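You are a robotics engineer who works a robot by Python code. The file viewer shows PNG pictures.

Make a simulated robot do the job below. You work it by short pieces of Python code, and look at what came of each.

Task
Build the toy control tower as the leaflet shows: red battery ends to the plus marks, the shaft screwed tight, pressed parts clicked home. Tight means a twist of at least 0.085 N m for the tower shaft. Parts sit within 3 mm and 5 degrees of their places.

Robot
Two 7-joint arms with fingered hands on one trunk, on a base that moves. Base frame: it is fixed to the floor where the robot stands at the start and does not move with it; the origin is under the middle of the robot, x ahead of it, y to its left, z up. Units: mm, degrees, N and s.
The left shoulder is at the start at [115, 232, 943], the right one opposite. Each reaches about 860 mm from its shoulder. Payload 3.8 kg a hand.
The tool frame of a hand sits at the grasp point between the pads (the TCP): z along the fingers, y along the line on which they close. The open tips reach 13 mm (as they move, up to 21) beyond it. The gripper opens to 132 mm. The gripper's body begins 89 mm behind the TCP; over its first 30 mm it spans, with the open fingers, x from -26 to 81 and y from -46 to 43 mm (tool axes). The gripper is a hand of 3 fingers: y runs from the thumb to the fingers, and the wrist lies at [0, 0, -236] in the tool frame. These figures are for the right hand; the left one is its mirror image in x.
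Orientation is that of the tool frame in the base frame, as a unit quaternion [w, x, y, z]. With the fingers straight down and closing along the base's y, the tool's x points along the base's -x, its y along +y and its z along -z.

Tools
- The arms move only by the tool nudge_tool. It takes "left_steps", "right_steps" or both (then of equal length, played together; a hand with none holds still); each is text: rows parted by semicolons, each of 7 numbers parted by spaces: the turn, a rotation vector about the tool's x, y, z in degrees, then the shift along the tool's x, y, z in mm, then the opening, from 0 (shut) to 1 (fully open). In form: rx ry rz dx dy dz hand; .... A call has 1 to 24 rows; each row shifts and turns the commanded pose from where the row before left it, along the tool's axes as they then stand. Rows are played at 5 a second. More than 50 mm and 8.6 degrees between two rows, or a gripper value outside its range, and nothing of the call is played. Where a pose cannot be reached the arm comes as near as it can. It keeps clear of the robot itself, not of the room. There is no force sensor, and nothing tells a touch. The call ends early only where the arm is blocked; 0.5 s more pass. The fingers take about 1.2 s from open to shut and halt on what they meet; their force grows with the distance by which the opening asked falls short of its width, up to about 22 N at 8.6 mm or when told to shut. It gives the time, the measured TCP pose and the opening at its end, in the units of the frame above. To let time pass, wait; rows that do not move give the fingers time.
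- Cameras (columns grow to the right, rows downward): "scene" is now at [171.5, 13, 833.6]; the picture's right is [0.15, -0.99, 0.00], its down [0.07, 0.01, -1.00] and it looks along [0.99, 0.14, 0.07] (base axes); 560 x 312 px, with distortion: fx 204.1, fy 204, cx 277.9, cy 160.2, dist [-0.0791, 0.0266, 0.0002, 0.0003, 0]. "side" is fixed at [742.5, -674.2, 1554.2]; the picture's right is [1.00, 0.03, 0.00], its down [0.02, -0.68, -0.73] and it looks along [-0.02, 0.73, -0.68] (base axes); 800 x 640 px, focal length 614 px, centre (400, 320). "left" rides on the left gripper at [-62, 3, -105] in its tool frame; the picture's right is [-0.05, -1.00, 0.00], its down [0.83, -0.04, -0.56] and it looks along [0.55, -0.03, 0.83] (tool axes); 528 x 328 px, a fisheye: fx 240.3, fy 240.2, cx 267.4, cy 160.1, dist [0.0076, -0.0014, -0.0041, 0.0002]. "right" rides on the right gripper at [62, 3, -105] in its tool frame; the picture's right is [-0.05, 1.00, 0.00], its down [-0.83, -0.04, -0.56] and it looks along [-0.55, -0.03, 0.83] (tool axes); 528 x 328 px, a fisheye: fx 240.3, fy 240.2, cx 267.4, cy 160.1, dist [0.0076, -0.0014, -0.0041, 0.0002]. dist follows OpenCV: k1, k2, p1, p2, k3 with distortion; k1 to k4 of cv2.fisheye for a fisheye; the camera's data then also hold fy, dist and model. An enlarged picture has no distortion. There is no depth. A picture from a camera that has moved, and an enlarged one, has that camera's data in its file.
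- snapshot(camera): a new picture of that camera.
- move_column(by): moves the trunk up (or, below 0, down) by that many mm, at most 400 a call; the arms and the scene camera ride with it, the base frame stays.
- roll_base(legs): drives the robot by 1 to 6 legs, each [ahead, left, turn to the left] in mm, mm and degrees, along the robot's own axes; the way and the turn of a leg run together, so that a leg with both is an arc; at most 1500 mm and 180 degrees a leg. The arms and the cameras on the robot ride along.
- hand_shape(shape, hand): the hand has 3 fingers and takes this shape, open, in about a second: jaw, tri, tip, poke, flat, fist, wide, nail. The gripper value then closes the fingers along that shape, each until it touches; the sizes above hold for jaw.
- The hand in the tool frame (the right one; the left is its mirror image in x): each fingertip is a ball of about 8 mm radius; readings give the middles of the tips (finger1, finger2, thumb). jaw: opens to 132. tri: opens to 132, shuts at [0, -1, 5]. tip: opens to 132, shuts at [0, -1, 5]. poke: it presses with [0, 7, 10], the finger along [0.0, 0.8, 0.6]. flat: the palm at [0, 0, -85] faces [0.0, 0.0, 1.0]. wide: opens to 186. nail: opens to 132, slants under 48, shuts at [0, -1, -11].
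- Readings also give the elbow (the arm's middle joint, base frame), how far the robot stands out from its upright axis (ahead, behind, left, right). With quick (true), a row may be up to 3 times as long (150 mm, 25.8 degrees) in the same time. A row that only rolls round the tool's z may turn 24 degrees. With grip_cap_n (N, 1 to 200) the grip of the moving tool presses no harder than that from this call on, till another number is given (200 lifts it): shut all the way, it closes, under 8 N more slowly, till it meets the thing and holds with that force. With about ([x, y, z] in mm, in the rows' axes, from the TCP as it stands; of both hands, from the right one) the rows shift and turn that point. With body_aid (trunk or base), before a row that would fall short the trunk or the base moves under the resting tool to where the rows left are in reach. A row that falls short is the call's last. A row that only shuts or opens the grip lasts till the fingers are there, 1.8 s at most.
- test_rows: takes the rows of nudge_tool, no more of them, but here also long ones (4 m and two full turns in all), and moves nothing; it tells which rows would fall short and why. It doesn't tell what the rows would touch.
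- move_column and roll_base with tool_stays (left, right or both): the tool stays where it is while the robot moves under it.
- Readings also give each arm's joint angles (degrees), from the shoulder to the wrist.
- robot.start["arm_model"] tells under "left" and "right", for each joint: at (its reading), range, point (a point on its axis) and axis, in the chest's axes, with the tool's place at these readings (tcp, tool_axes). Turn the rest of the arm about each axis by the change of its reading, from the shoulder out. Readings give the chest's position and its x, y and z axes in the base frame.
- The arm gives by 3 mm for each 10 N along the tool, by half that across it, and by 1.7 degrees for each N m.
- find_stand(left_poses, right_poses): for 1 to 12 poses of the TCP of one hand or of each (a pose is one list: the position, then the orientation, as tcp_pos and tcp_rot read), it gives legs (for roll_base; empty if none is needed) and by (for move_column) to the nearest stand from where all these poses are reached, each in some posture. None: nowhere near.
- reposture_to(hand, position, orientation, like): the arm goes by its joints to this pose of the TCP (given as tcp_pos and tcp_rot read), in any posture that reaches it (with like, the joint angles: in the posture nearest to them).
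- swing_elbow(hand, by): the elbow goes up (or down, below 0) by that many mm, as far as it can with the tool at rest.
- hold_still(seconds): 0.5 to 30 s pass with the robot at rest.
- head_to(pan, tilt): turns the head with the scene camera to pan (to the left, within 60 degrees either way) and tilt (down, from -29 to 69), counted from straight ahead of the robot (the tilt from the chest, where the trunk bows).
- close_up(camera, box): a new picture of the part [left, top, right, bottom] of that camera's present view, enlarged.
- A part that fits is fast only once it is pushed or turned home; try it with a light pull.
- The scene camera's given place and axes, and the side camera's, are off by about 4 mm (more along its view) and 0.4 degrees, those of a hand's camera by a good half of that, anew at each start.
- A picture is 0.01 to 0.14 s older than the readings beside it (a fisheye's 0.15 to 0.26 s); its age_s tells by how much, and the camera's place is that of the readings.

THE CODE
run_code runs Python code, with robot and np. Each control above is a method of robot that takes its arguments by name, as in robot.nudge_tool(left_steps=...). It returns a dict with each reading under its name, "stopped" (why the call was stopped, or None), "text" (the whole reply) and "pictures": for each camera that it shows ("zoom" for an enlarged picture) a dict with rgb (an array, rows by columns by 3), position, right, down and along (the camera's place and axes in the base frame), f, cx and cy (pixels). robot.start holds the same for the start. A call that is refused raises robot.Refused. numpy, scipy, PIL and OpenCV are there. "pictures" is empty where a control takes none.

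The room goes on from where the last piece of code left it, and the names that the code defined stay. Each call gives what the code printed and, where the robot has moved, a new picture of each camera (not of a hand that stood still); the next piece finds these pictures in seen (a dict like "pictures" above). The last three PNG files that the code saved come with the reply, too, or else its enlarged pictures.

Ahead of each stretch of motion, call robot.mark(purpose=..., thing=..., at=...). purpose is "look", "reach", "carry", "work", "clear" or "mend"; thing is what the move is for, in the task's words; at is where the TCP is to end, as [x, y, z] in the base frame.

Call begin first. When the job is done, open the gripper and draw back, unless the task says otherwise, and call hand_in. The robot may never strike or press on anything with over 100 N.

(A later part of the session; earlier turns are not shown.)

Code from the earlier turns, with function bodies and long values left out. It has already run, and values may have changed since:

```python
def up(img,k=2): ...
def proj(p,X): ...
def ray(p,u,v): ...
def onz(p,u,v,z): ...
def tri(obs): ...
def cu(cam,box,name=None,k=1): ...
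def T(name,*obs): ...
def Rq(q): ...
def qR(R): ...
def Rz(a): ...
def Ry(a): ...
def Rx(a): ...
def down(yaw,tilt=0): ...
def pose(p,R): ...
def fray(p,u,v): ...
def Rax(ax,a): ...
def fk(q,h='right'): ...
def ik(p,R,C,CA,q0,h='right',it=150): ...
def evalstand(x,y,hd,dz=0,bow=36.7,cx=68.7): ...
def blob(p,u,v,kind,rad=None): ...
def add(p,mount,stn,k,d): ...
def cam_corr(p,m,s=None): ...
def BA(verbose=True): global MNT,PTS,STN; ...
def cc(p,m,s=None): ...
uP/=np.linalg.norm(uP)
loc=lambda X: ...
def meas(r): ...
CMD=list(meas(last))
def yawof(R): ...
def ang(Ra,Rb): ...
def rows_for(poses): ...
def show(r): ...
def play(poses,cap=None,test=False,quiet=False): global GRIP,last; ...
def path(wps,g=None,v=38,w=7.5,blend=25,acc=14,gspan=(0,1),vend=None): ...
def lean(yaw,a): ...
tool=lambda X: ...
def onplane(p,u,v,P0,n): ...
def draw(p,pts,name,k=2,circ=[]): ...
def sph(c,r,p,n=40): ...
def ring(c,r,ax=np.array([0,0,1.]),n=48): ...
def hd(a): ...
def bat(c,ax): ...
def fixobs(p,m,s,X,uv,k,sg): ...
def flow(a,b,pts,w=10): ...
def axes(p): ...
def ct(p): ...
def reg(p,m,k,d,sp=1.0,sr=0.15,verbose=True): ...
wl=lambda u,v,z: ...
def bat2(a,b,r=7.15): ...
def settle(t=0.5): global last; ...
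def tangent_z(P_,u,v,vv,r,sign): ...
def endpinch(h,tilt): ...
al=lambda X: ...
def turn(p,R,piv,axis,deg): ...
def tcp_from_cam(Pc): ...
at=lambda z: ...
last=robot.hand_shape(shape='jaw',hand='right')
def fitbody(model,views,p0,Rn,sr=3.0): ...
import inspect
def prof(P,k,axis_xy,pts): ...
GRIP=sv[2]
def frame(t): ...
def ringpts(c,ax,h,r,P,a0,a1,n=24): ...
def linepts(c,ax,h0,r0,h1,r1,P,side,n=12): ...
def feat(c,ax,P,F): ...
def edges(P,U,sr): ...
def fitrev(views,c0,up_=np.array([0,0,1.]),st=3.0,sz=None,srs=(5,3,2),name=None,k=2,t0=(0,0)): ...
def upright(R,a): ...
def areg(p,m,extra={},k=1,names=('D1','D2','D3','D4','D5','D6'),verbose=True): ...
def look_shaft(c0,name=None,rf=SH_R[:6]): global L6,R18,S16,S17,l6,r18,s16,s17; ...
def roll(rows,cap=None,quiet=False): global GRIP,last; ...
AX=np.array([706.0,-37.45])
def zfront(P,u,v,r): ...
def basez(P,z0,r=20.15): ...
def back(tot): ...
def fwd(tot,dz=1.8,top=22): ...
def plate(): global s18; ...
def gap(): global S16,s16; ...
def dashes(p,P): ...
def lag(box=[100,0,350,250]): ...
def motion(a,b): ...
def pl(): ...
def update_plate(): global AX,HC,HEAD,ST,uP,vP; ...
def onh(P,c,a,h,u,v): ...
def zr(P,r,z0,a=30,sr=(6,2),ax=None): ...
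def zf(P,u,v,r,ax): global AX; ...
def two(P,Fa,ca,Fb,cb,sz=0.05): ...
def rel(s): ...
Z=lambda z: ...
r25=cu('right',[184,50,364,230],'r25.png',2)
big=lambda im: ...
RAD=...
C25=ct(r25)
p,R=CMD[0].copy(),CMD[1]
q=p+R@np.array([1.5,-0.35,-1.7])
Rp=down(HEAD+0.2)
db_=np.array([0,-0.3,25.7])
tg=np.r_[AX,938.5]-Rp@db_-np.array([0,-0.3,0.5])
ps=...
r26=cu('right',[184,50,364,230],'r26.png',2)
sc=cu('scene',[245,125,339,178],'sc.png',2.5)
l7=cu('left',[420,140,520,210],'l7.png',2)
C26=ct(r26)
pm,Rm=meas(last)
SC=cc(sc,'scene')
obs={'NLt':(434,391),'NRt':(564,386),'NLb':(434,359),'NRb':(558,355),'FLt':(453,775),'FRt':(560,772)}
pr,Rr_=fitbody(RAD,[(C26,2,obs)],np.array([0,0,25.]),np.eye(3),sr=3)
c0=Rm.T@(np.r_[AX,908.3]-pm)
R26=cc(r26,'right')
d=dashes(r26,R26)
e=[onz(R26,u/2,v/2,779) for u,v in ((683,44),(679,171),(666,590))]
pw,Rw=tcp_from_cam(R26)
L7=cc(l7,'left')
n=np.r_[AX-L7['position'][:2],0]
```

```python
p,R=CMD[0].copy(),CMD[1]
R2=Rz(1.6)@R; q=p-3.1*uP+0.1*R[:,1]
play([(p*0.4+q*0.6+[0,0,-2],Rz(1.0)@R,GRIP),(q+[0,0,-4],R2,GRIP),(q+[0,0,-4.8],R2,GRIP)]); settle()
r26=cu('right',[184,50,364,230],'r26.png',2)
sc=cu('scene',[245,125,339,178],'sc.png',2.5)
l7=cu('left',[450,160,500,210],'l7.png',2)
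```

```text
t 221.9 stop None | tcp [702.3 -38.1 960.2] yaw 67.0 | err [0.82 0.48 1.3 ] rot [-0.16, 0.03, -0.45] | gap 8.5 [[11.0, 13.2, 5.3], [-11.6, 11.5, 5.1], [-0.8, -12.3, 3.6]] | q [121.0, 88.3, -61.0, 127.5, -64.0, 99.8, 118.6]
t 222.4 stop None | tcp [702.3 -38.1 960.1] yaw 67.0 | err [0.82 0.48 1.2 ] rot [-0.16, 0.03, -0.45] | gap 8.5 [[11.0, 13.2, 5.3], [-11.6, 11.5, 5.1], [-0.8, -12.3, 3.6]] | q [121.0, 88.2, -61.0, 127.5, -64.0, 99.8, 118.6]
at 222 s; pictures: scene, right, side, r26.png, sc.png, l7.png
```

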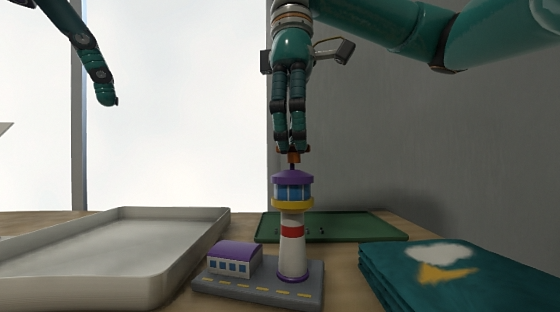

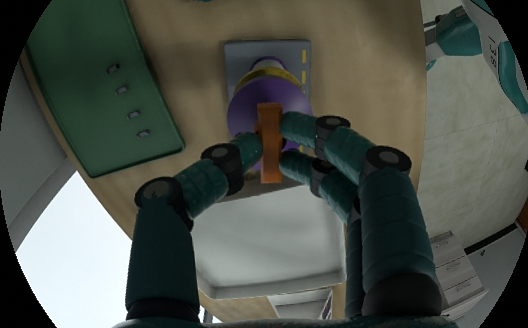

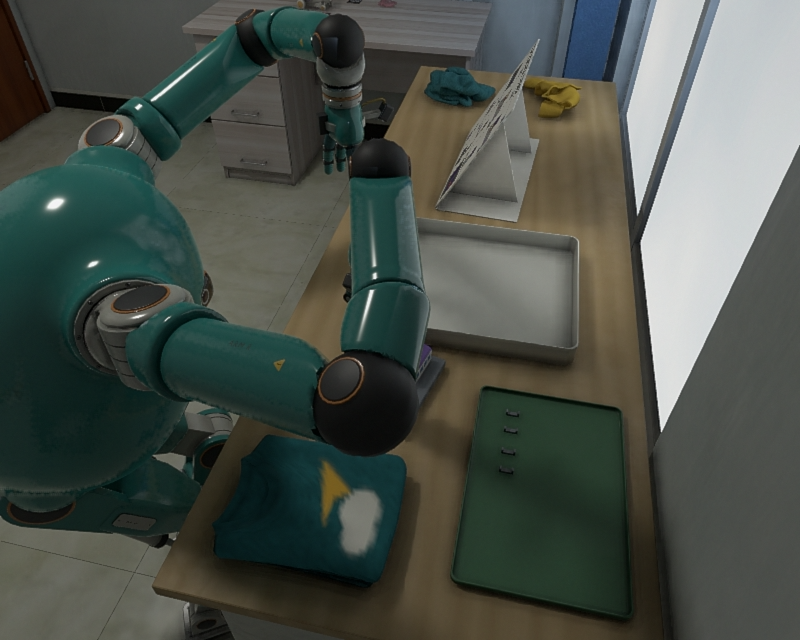

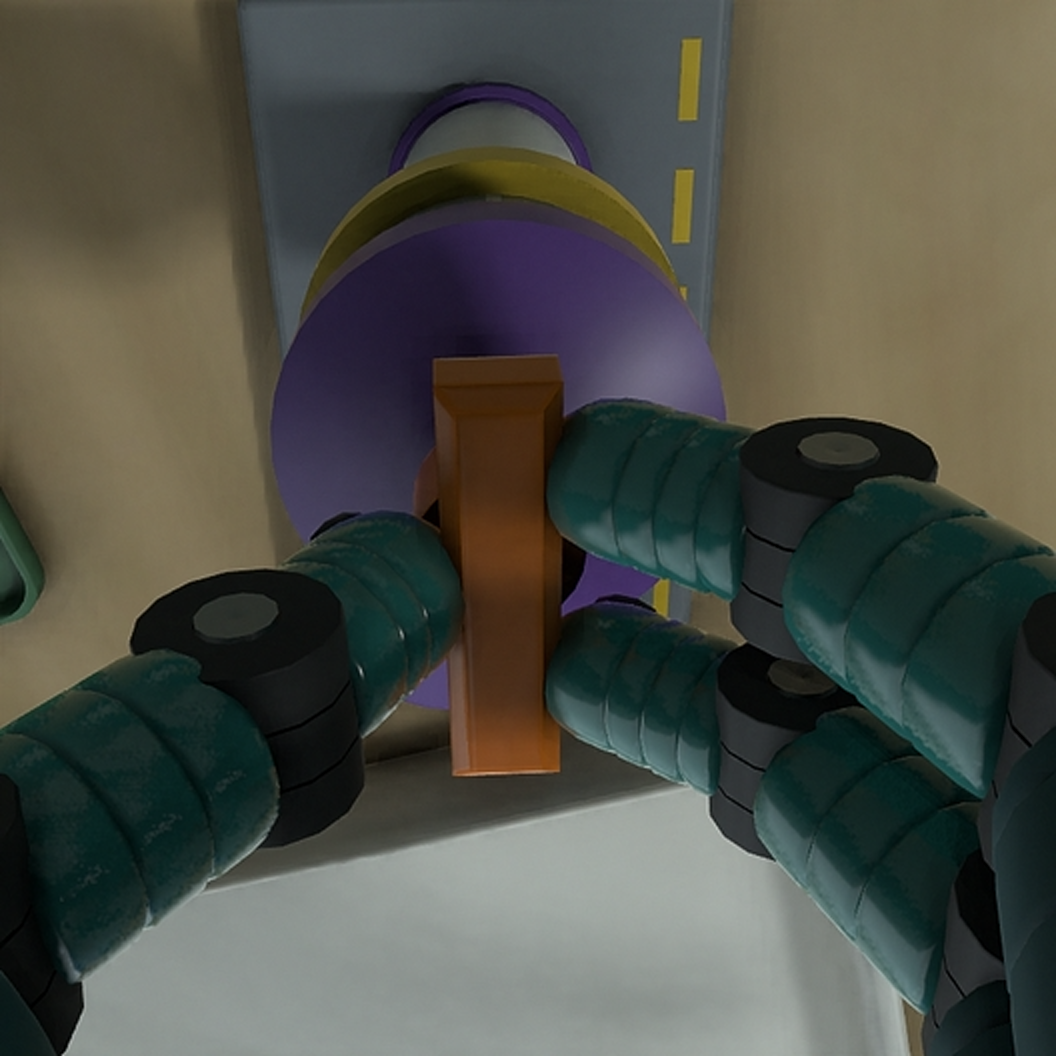

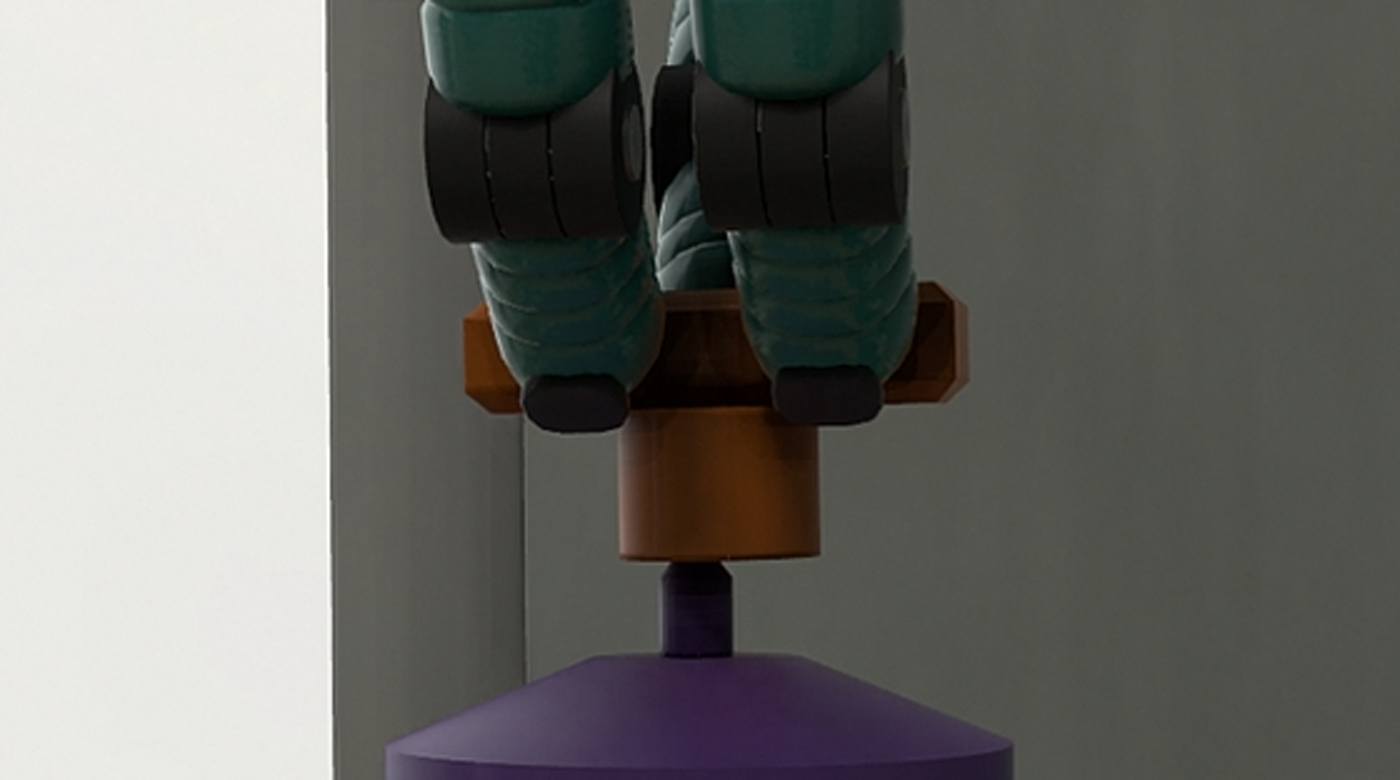

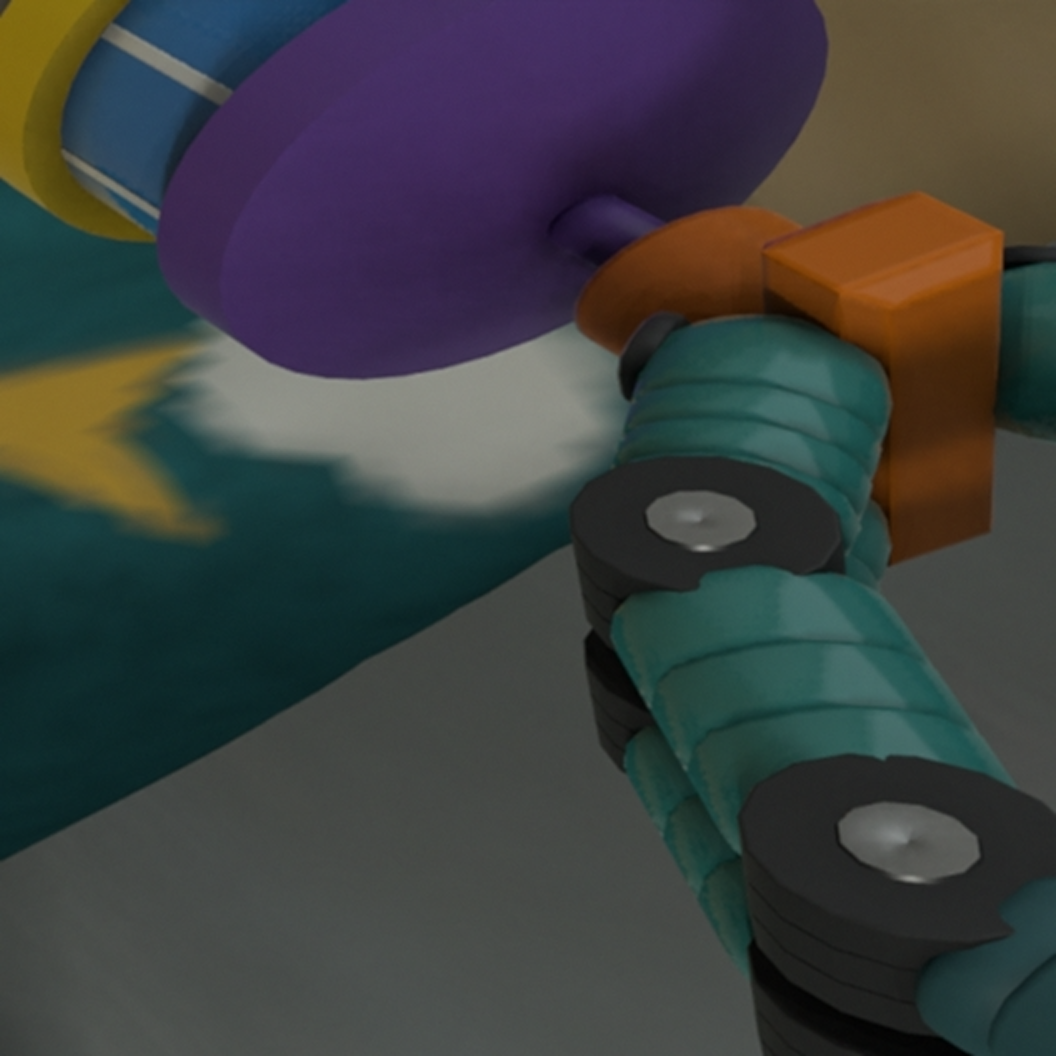

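```python
def radar_off(foot,zb):
    C=ct(r26); pm,Rm=meas(last); S=cc(sc,'scene')
    c0=Rm.T@(np.r_[AX,908.3]-pm)
    cR,aR=fitrev([(C,[('r',8.9,29.55,-100,100),('r',0,29.55,-50,50)])],c0,np.array([0,0,-1.]),st=0.1,sz=0.5,srs=(4,3,2),name='f')
    prof(S,2.5,AX,{'foot':foot,'peg':((661,610),(733,610))}); return cR
cR=radar_off(((618,556),(820,554)),935)
L7=cc(l7,'left')
a,_=fitrev([(L7,[('r',0,29.55,-90,-20),('r',8.9,29.55,-90,90),('r',8.9,29.55,90,130),('r',8.9,29.55,230,270)])],np.r_[AX,908.3],st=0.02,sz=0.02,srs=(12,6,3),name='g')
b,_=fitrev([(L7,[('r',0,9.45,-80,80)])],np.r_[AX-2*uP[:2],935.3],st=0.02,sz=0.02,srs=(12,6,3),name='h')
print(b-a,(b-a)@hd(4))
```

```text
c [-2.93  0.32 53.  ] axis [ -0.01   0.01 -57.3 ] res [0.0, -0.0]
foot dia 19.0 z 935.3 h 170.4 c [702.65 -38.2 ]
peg dia 6.8 z 930.1 h 165.2 c [703.14 -36.16]
c [700.6 -36.5 908.3] axis [-0.   -0.01 57.3 ] res [None, 0.1, 0.0, 0.0]
c [700.13 -37.8  935.3 ] axis [ 0.   0.  57.3] res [0.1]
[-0.48 -1.3  27.  ] -0.5659482012932124
at 222 s; pictures: f0.png, g0.png, h0.png
```

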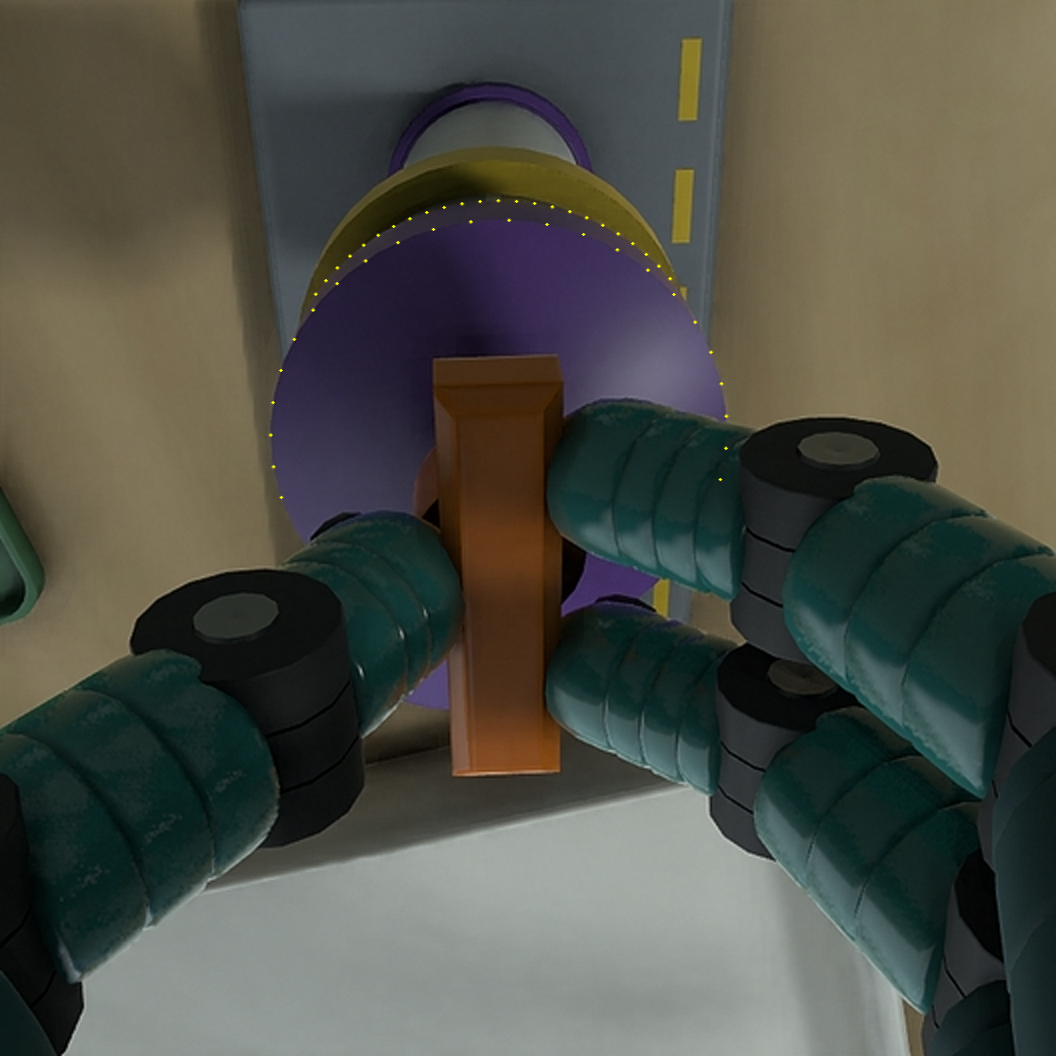

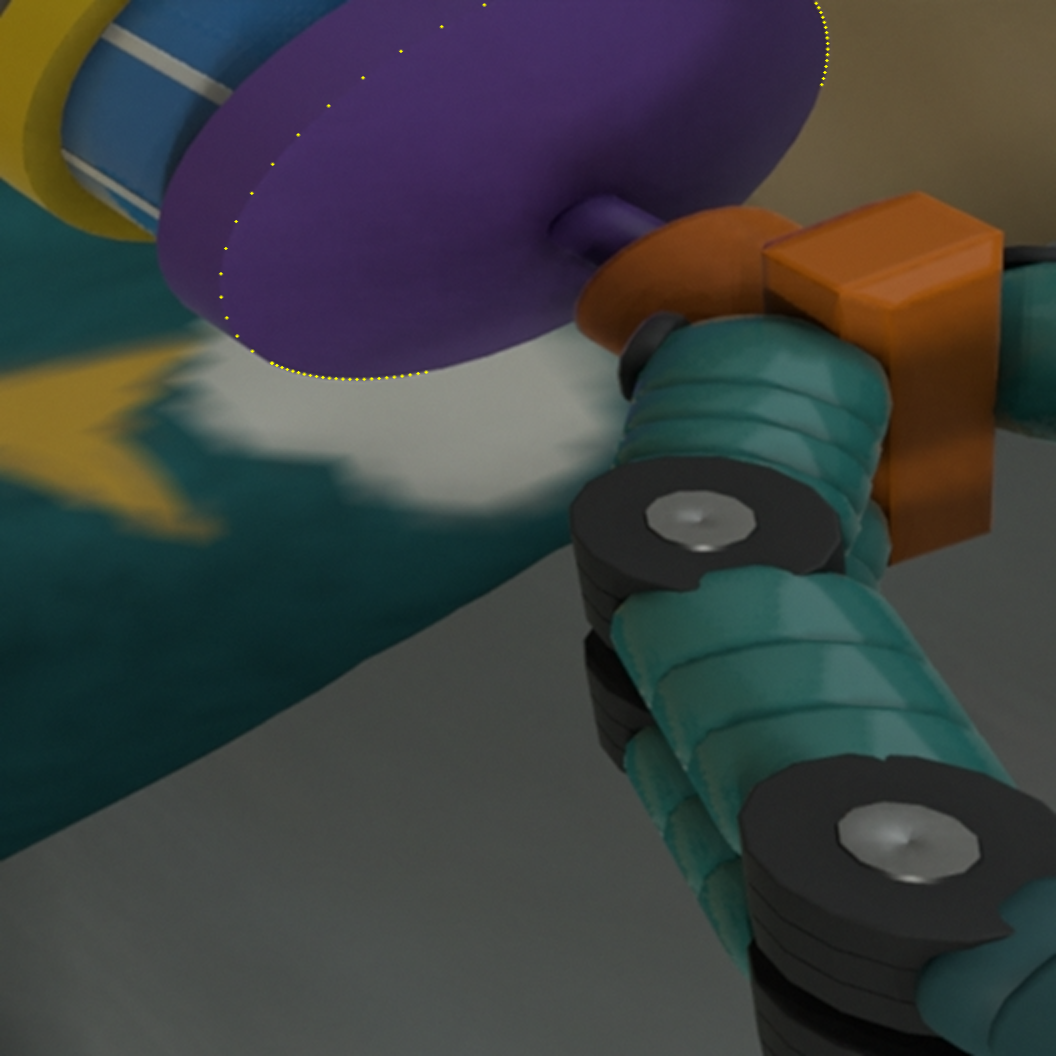

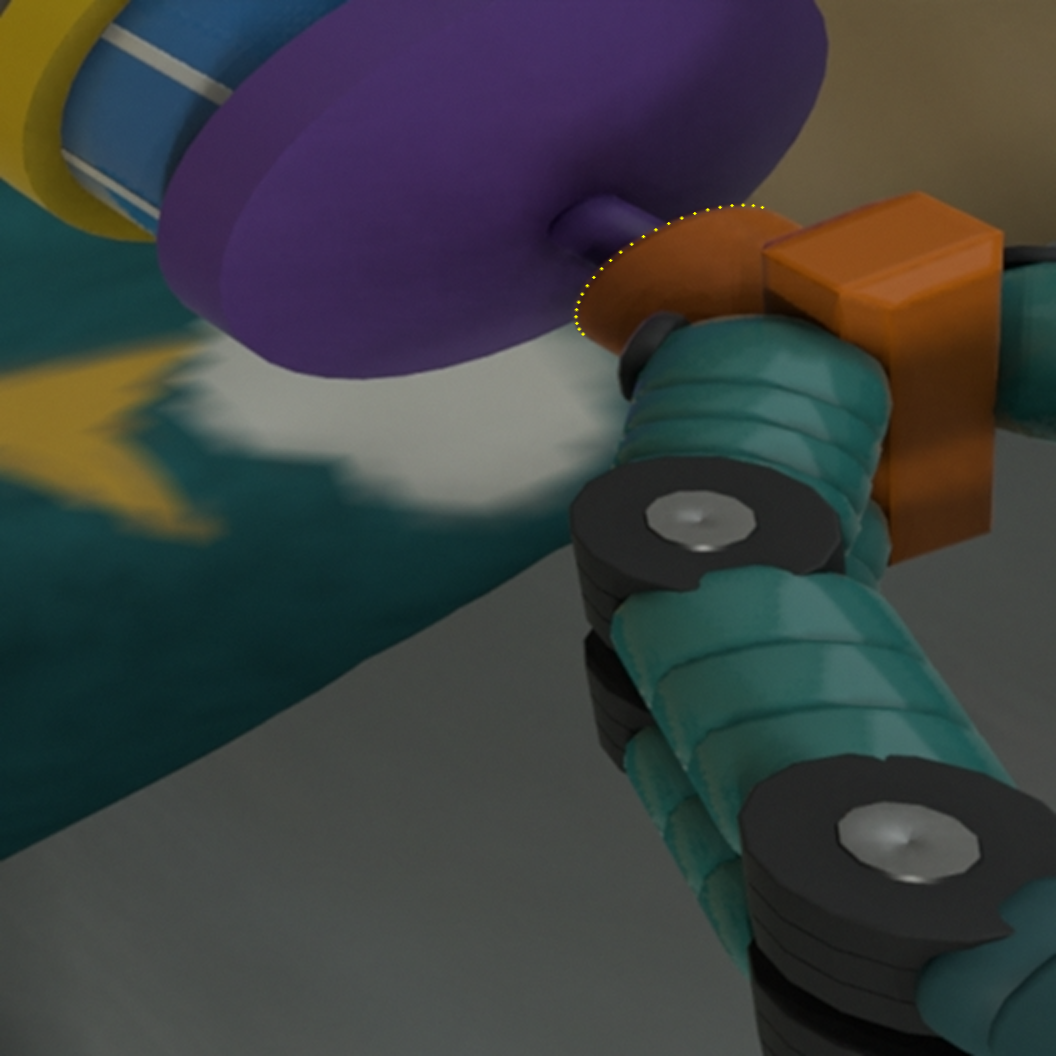

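```python
p,R=CMD[0].copy(),CMD[1]
dv=np.array([0.43,2.05,0])*0.8
play([(p+dv*0.5,R,GRIP),(p+dv,R,GRIP)]); settle()
r26=cu('right',[184,50,364,230])
sc=cu('scene',[245,125,339,178],'sc.png',2.5)
C=ct(r26); cR,aR=fitrev([(C,[('r',8.9,29.55,-100,100),('r',0,29.55,-50,50)])],cR+[1.7,-0.3,0],np.array([0,0,-1.]),st=0.1,sz=0.5,srs=(4,3,2))
```

```text
t 223.2 stop None | tcp [702.2 -37.4 958.8] yaw 67.0 | err [ 0.38 -0.46 -0.1 ] rot [-0.16, 0.03, -0.45] | gap 8.5 [[11.0, 13.2, 5.3], [-11.6, 11.5, 5.1], [-0.8, -12.3, 3.6]] | q [121.0, 87.8, -61.1, 127.4, -64.2, 99.7, 118.9]
t 223.7 stop None | tcp [702.2 -37.3 958.8] yaw 67.0 | err [ 0.38 -0.36 -0.1 ] rot [-0.16, 0.03, -0.45] | gap 8.5 [[11.0, 13.2, 5.3], [-11.6, 11.5, 5.1], [-0.8, -12.3, 3.6]] | q [121.0, 87.8, -61.1, 127.4, -64.2, 99.7, 118.9]
c [-0.89 -0.29 52.01] axis [ -0.02  -0.   -57.3 ] res [0.0, -0.0]
at 224 s; pictures: scene, side, sc.png
```

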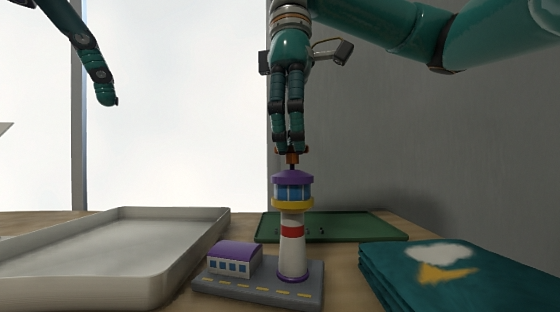

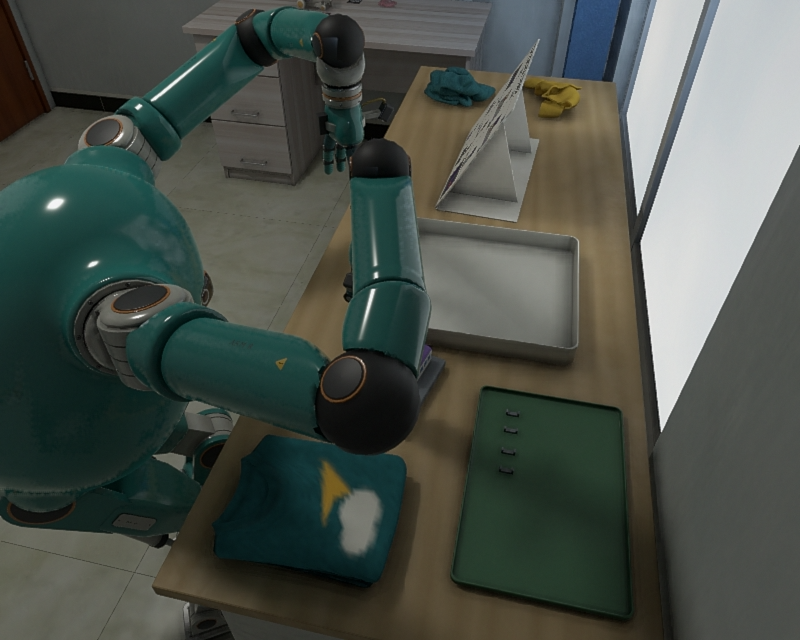

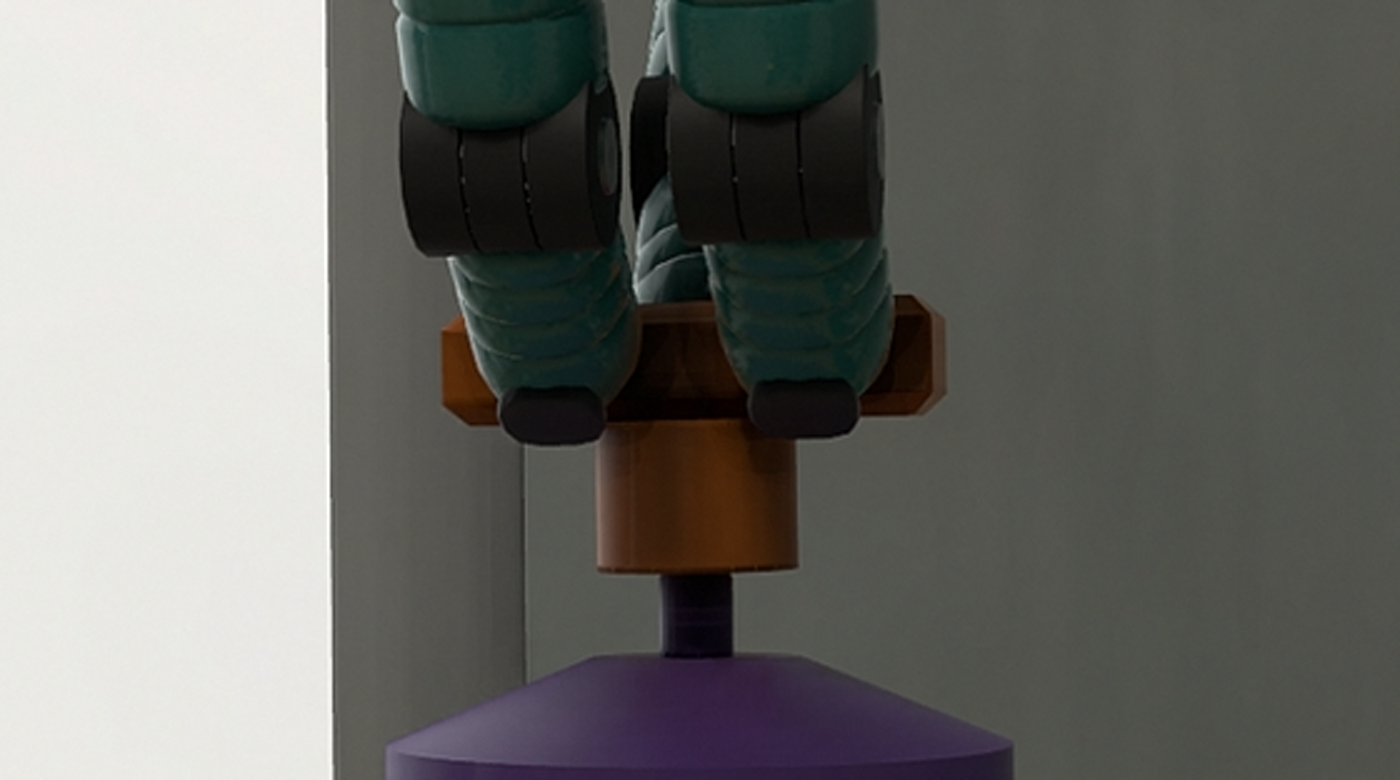

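```python
robot.mark(purpose='work',thing='radar',at=[702,-37,945])
p,R=CMD[0].copy(),CMD[1]
play([(p+[0,0,-d],R,0.0) for d in (2,4.5,7,9.5,12,14,14)],cap=22); settle()
BXs=[245,135,339,188]
sA=cu('scene',BXs,'sA.png',2.5); SC=cc(sA,'scene')
r27=cu('right',[184,50,364,230],'r27.png',2)
```

```text
t 225.1 stop None | tcp [702.2 -36.2 950.4] yaw 67.0 | err [0.38 0.74 5.5 ] rot [-0.03, -0.16, -0.45] | gap 8.5 [[12.2, 12.4, 4.8], [-11.6, 11.5, 5.1], [0.4, -10.8, 5.0]] | q [119.6, 88.1, -61.4, 128.3, -65.5, 98.4, 118.8]
t 225.6 stop None | tcp [702.3 -36.2 950.4] yaw 67.0 | err [0.48 0.74 5.5 ] rot [-0.03, -0.16, -0.45] | gap 8.5 [[12.2, 12.4, 4.8], [-11.6, 11.5, 5.1], [0.4, -10.8, 5.0]] | q [119.6, 88.1, -61.4, 128.2, -65.5, 98.4, 118.8]
at 226 s; pictures: scene, right, side, sA.png, r27.png
```

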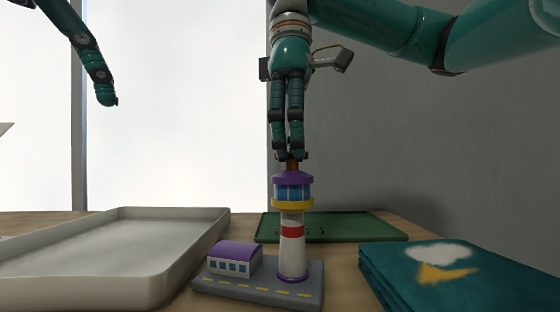

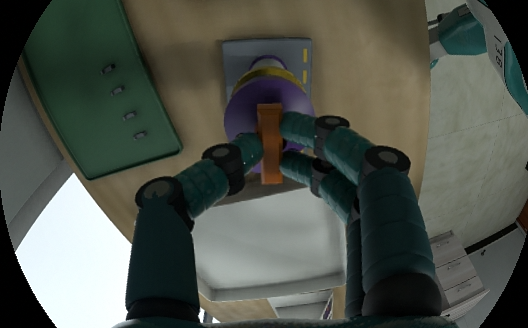

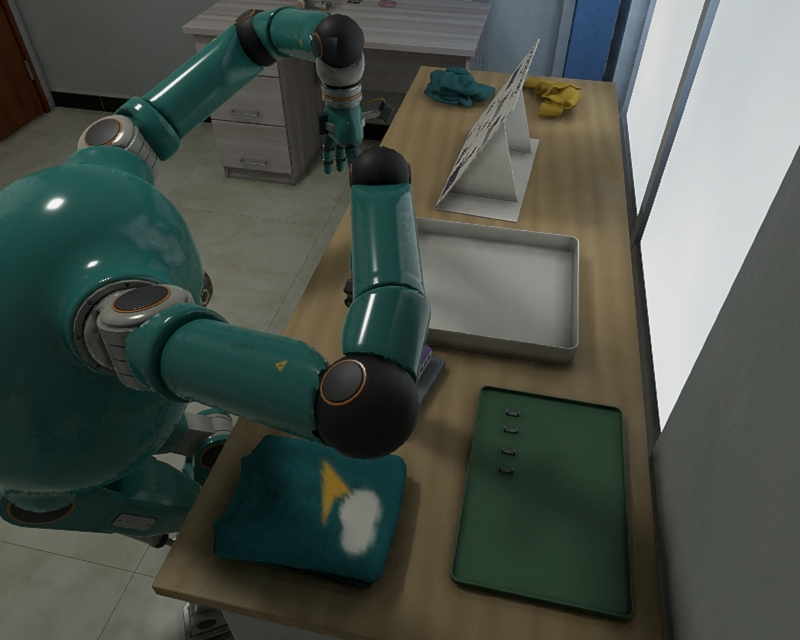

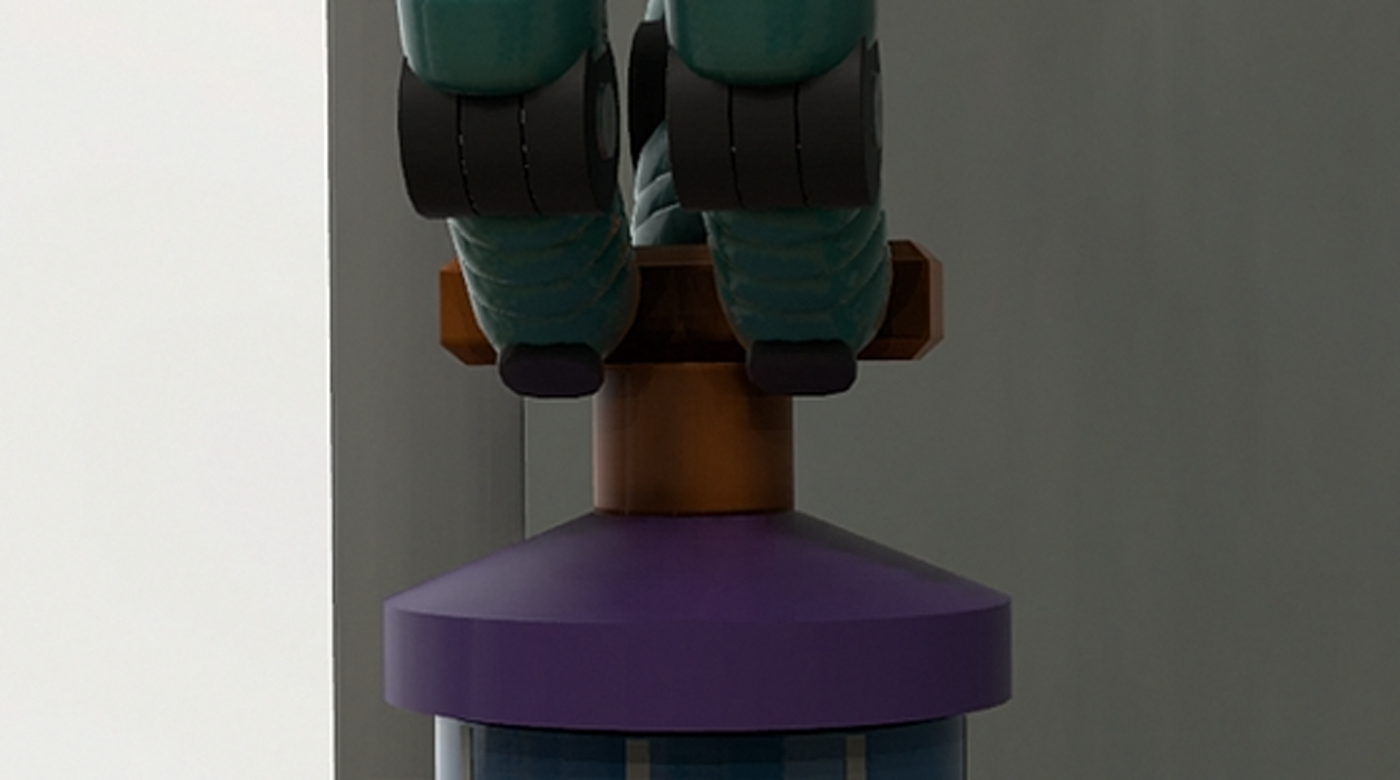

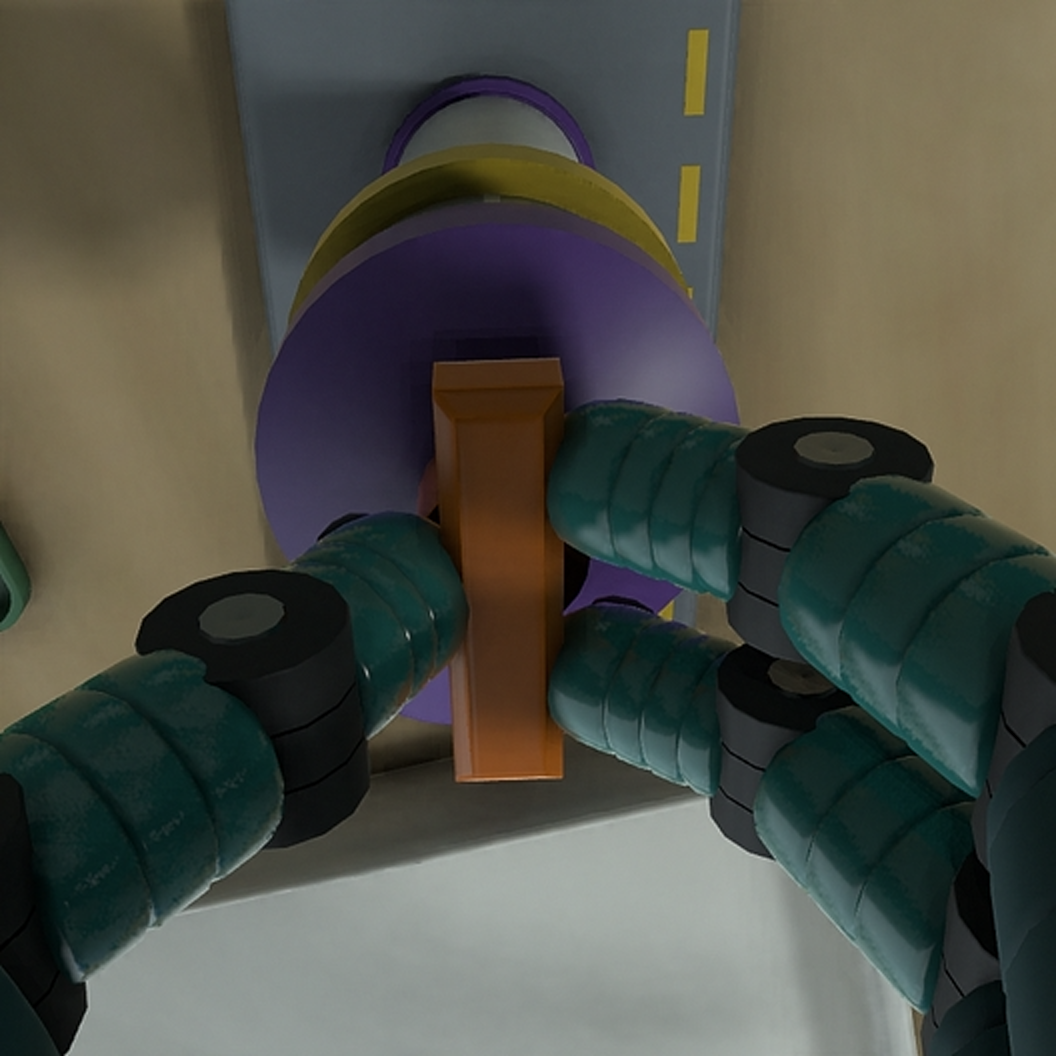

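```python
pts=np.array([[441,268],[442,345],[942,338],[386,603],[387,702],[1011,598],[636,742],[855,738],[552,396],[802,394],[420,215]])/2.5
def rel(s):
    f=np.array(flow(sA['rgb'],s['rgb'],pts,w=7))*(-0.235); print('   up mm: radar',f[:3,1].round(2),'roof',f[3:6,1].round(2),'cab',f[6:8,1].round(2),'finger',f[8:,1].round(2))
    return f[:3,1].mean()-f[6:8,1].mean()
p,R=CMD[0].copy(),CMD[1]
Z=lambda z:(np.r_[p[:2],z],R,0.0)
for zs in ([947.5,949.5,950.5],[951.4],[952.3]):
    play([Z(z) for z in zs]); sB=cu('scene',BXs,'sB.png',2.5)
    if rel(sB)>0.35: break
```

```text
t 226.6 stop None | tcp [702.6 -36.7 951.3] yaw 67.0 | err [0.78 0.24 0.8 ] rot [-0.22, 0.13, -0.45] | gap 8.0 [[12.2, 12.4, 4.8], [-11.6, 11.5, 5.1], [0.4, -10.8, 5.0]] | q [119.8, 88.0, -61.3, 128.2, -65.2, 98.7, 119.0]
   up mm: radar [0.56 0.39 0.4 ] roof [0.38 0.31 0.34] cab [0.33 0.31] finger [1.19 1.28 1.36]
t 226.8 stop None | tcp [702.7 -36.8 951.5] yaw 67.2 | err [0.88 0.14 0.1 ] rot [-0.22, 0.13, -0.29] | gap 7.9 [[12.2, 12.4, 4.8], [-11.6, 11.5, 5.1], [0.4, -10.8, 5.0]] | q [119.8, 88.0, -61.2, 128.1, -65.1, 98.8, 118.9]
   up mm: radar [0.62 0.47 0.43] roof [0.42 0.33 0.36] cab [0.35 0.35] finger [1.39 1.48 1.63]
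t 227.2 stop None | tcp [702.2 -36.6 951.7] yaw 67.2 | err [ 0.38  0.34 -0.6 ] rot [-0.22, 0.13, -0.29] | gap 7.6 [[12.2, 12.4, 4.8], [-11.6, 11.5, 5.1], [0.4, -10.8, 5.0]] | q [119.8, 87.9, -61.2, 128.2, -65.1, 98.8, 119.0]
   up mm: radar [0.8  0.6  0.55] roof [0.48 0.4  0.48] cab [0.35 0.37] finger [1.59 1.65 1.88]
at 227 s; pictures: scene, side, sB.png
```

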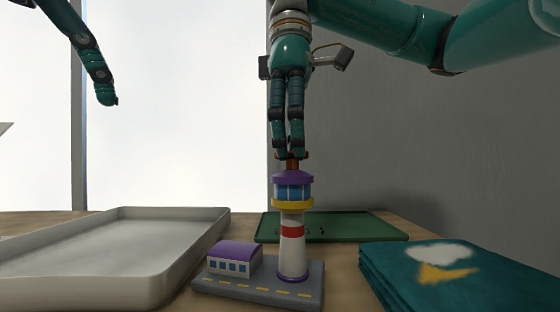

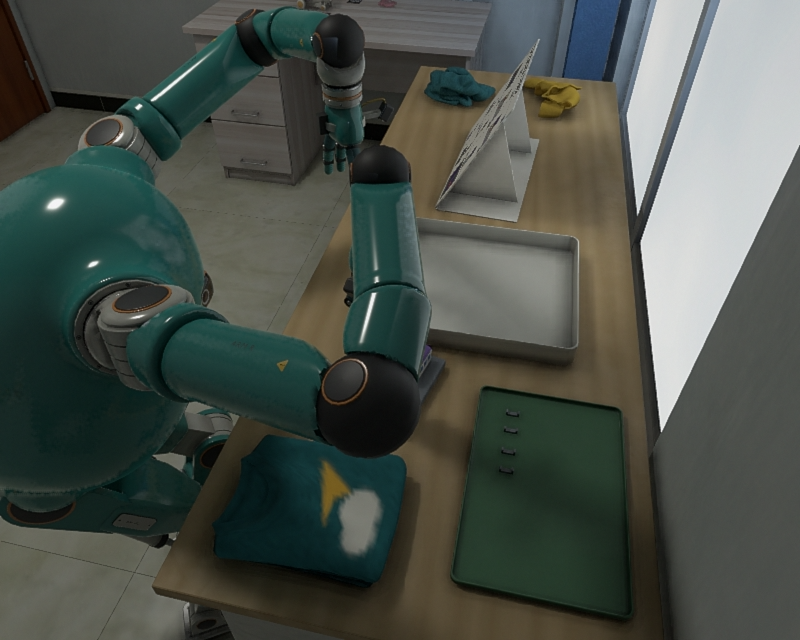

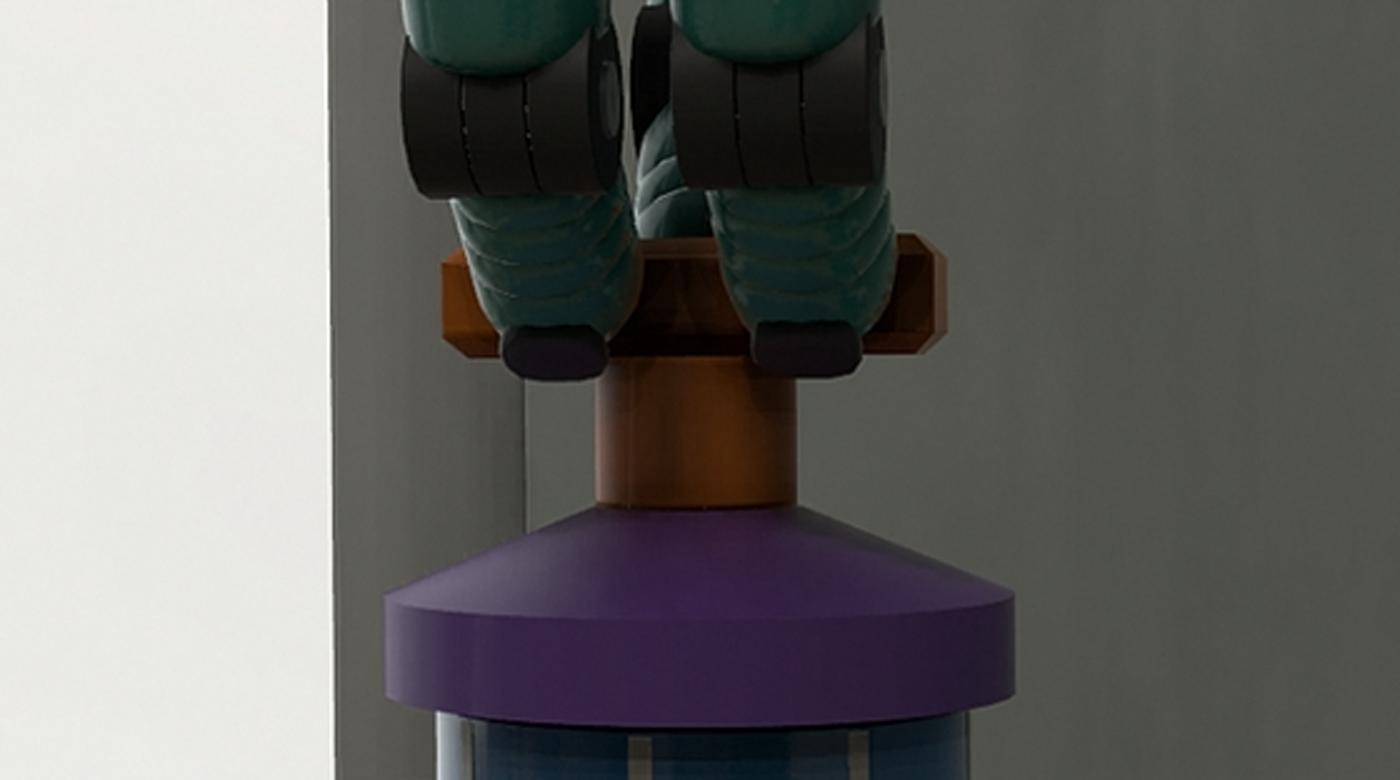

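```python
R27=cc(r27,'right')
e=[onz(R27,u/2,v/2,779) for u,v in ((696,72),(688,204),(668,612))]; print('dash heading',np.degrees(np.arctan2(*(e[2]-e[0])[1::-1])))
Q=[onz(R27,u/2,v/2,925.7+23) for u,v in ((434,394),(564,389),(455,781),(564,779))]; dd=Q[2]+Q[3]-Q[0]-Q[1]; print('bar heading',np.degrees(np.arctan2(dd[1],dd[0])))
BXh=[250,0,370,110]
hA=cu('scene',BXh,'hA.png',2)
robot.mark(purpose='clear',thing='radar',at=[620,-130,1030])
play([(CMD[0],CMD[1],0.3)]); 
hB=cu('scene',BXh); sB=cu('scene',BXs,'sB.png',2.5); rel(sB)
P=cc(hA,'scene'); pm,Rm=meas(last); U=np.array([proj(P,pm+Rm@np.array(x)) for x in ((62,3,-115),(-36,0,-110),(0,20,-150))]); print(U)
print('hand up mm',np.array(flow(hA['rgb'],hB['rgb'],U,w=22))[:,1]*(-290/hA['f']))
```

```text
dash heading 66.17705525812336
bar heading 65.83163117677138
t 228.6 stop None | tcp [700.3 -37.5 953.7] yaw 67.2 | err [-1.52 -0.56  1.4 ] rot [-0.25, -0.03, -0.29] | gap 38.6 [[11.8, 27.8, 4.9], [-11.4, 26.8, 5.7], [-0.3, -29.9, 4.2]] | q [120.0, 87.9, -61.1, 128.1, -65.0, 98.9, 119.0]
   up mm: radar [27.52  0.37  0.27] roof [0.3  0.26 0.32] cab [0.31 0.27] finger [  2.22   2.66 -14.33]
[[354.44 174.23]
 [161.35 210.01]
 [220.75 100.33]]
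hand up mm [1.37 1.3  1.45]
at 229 s; pictures: scene, right, side, hA.png, sB.png
```

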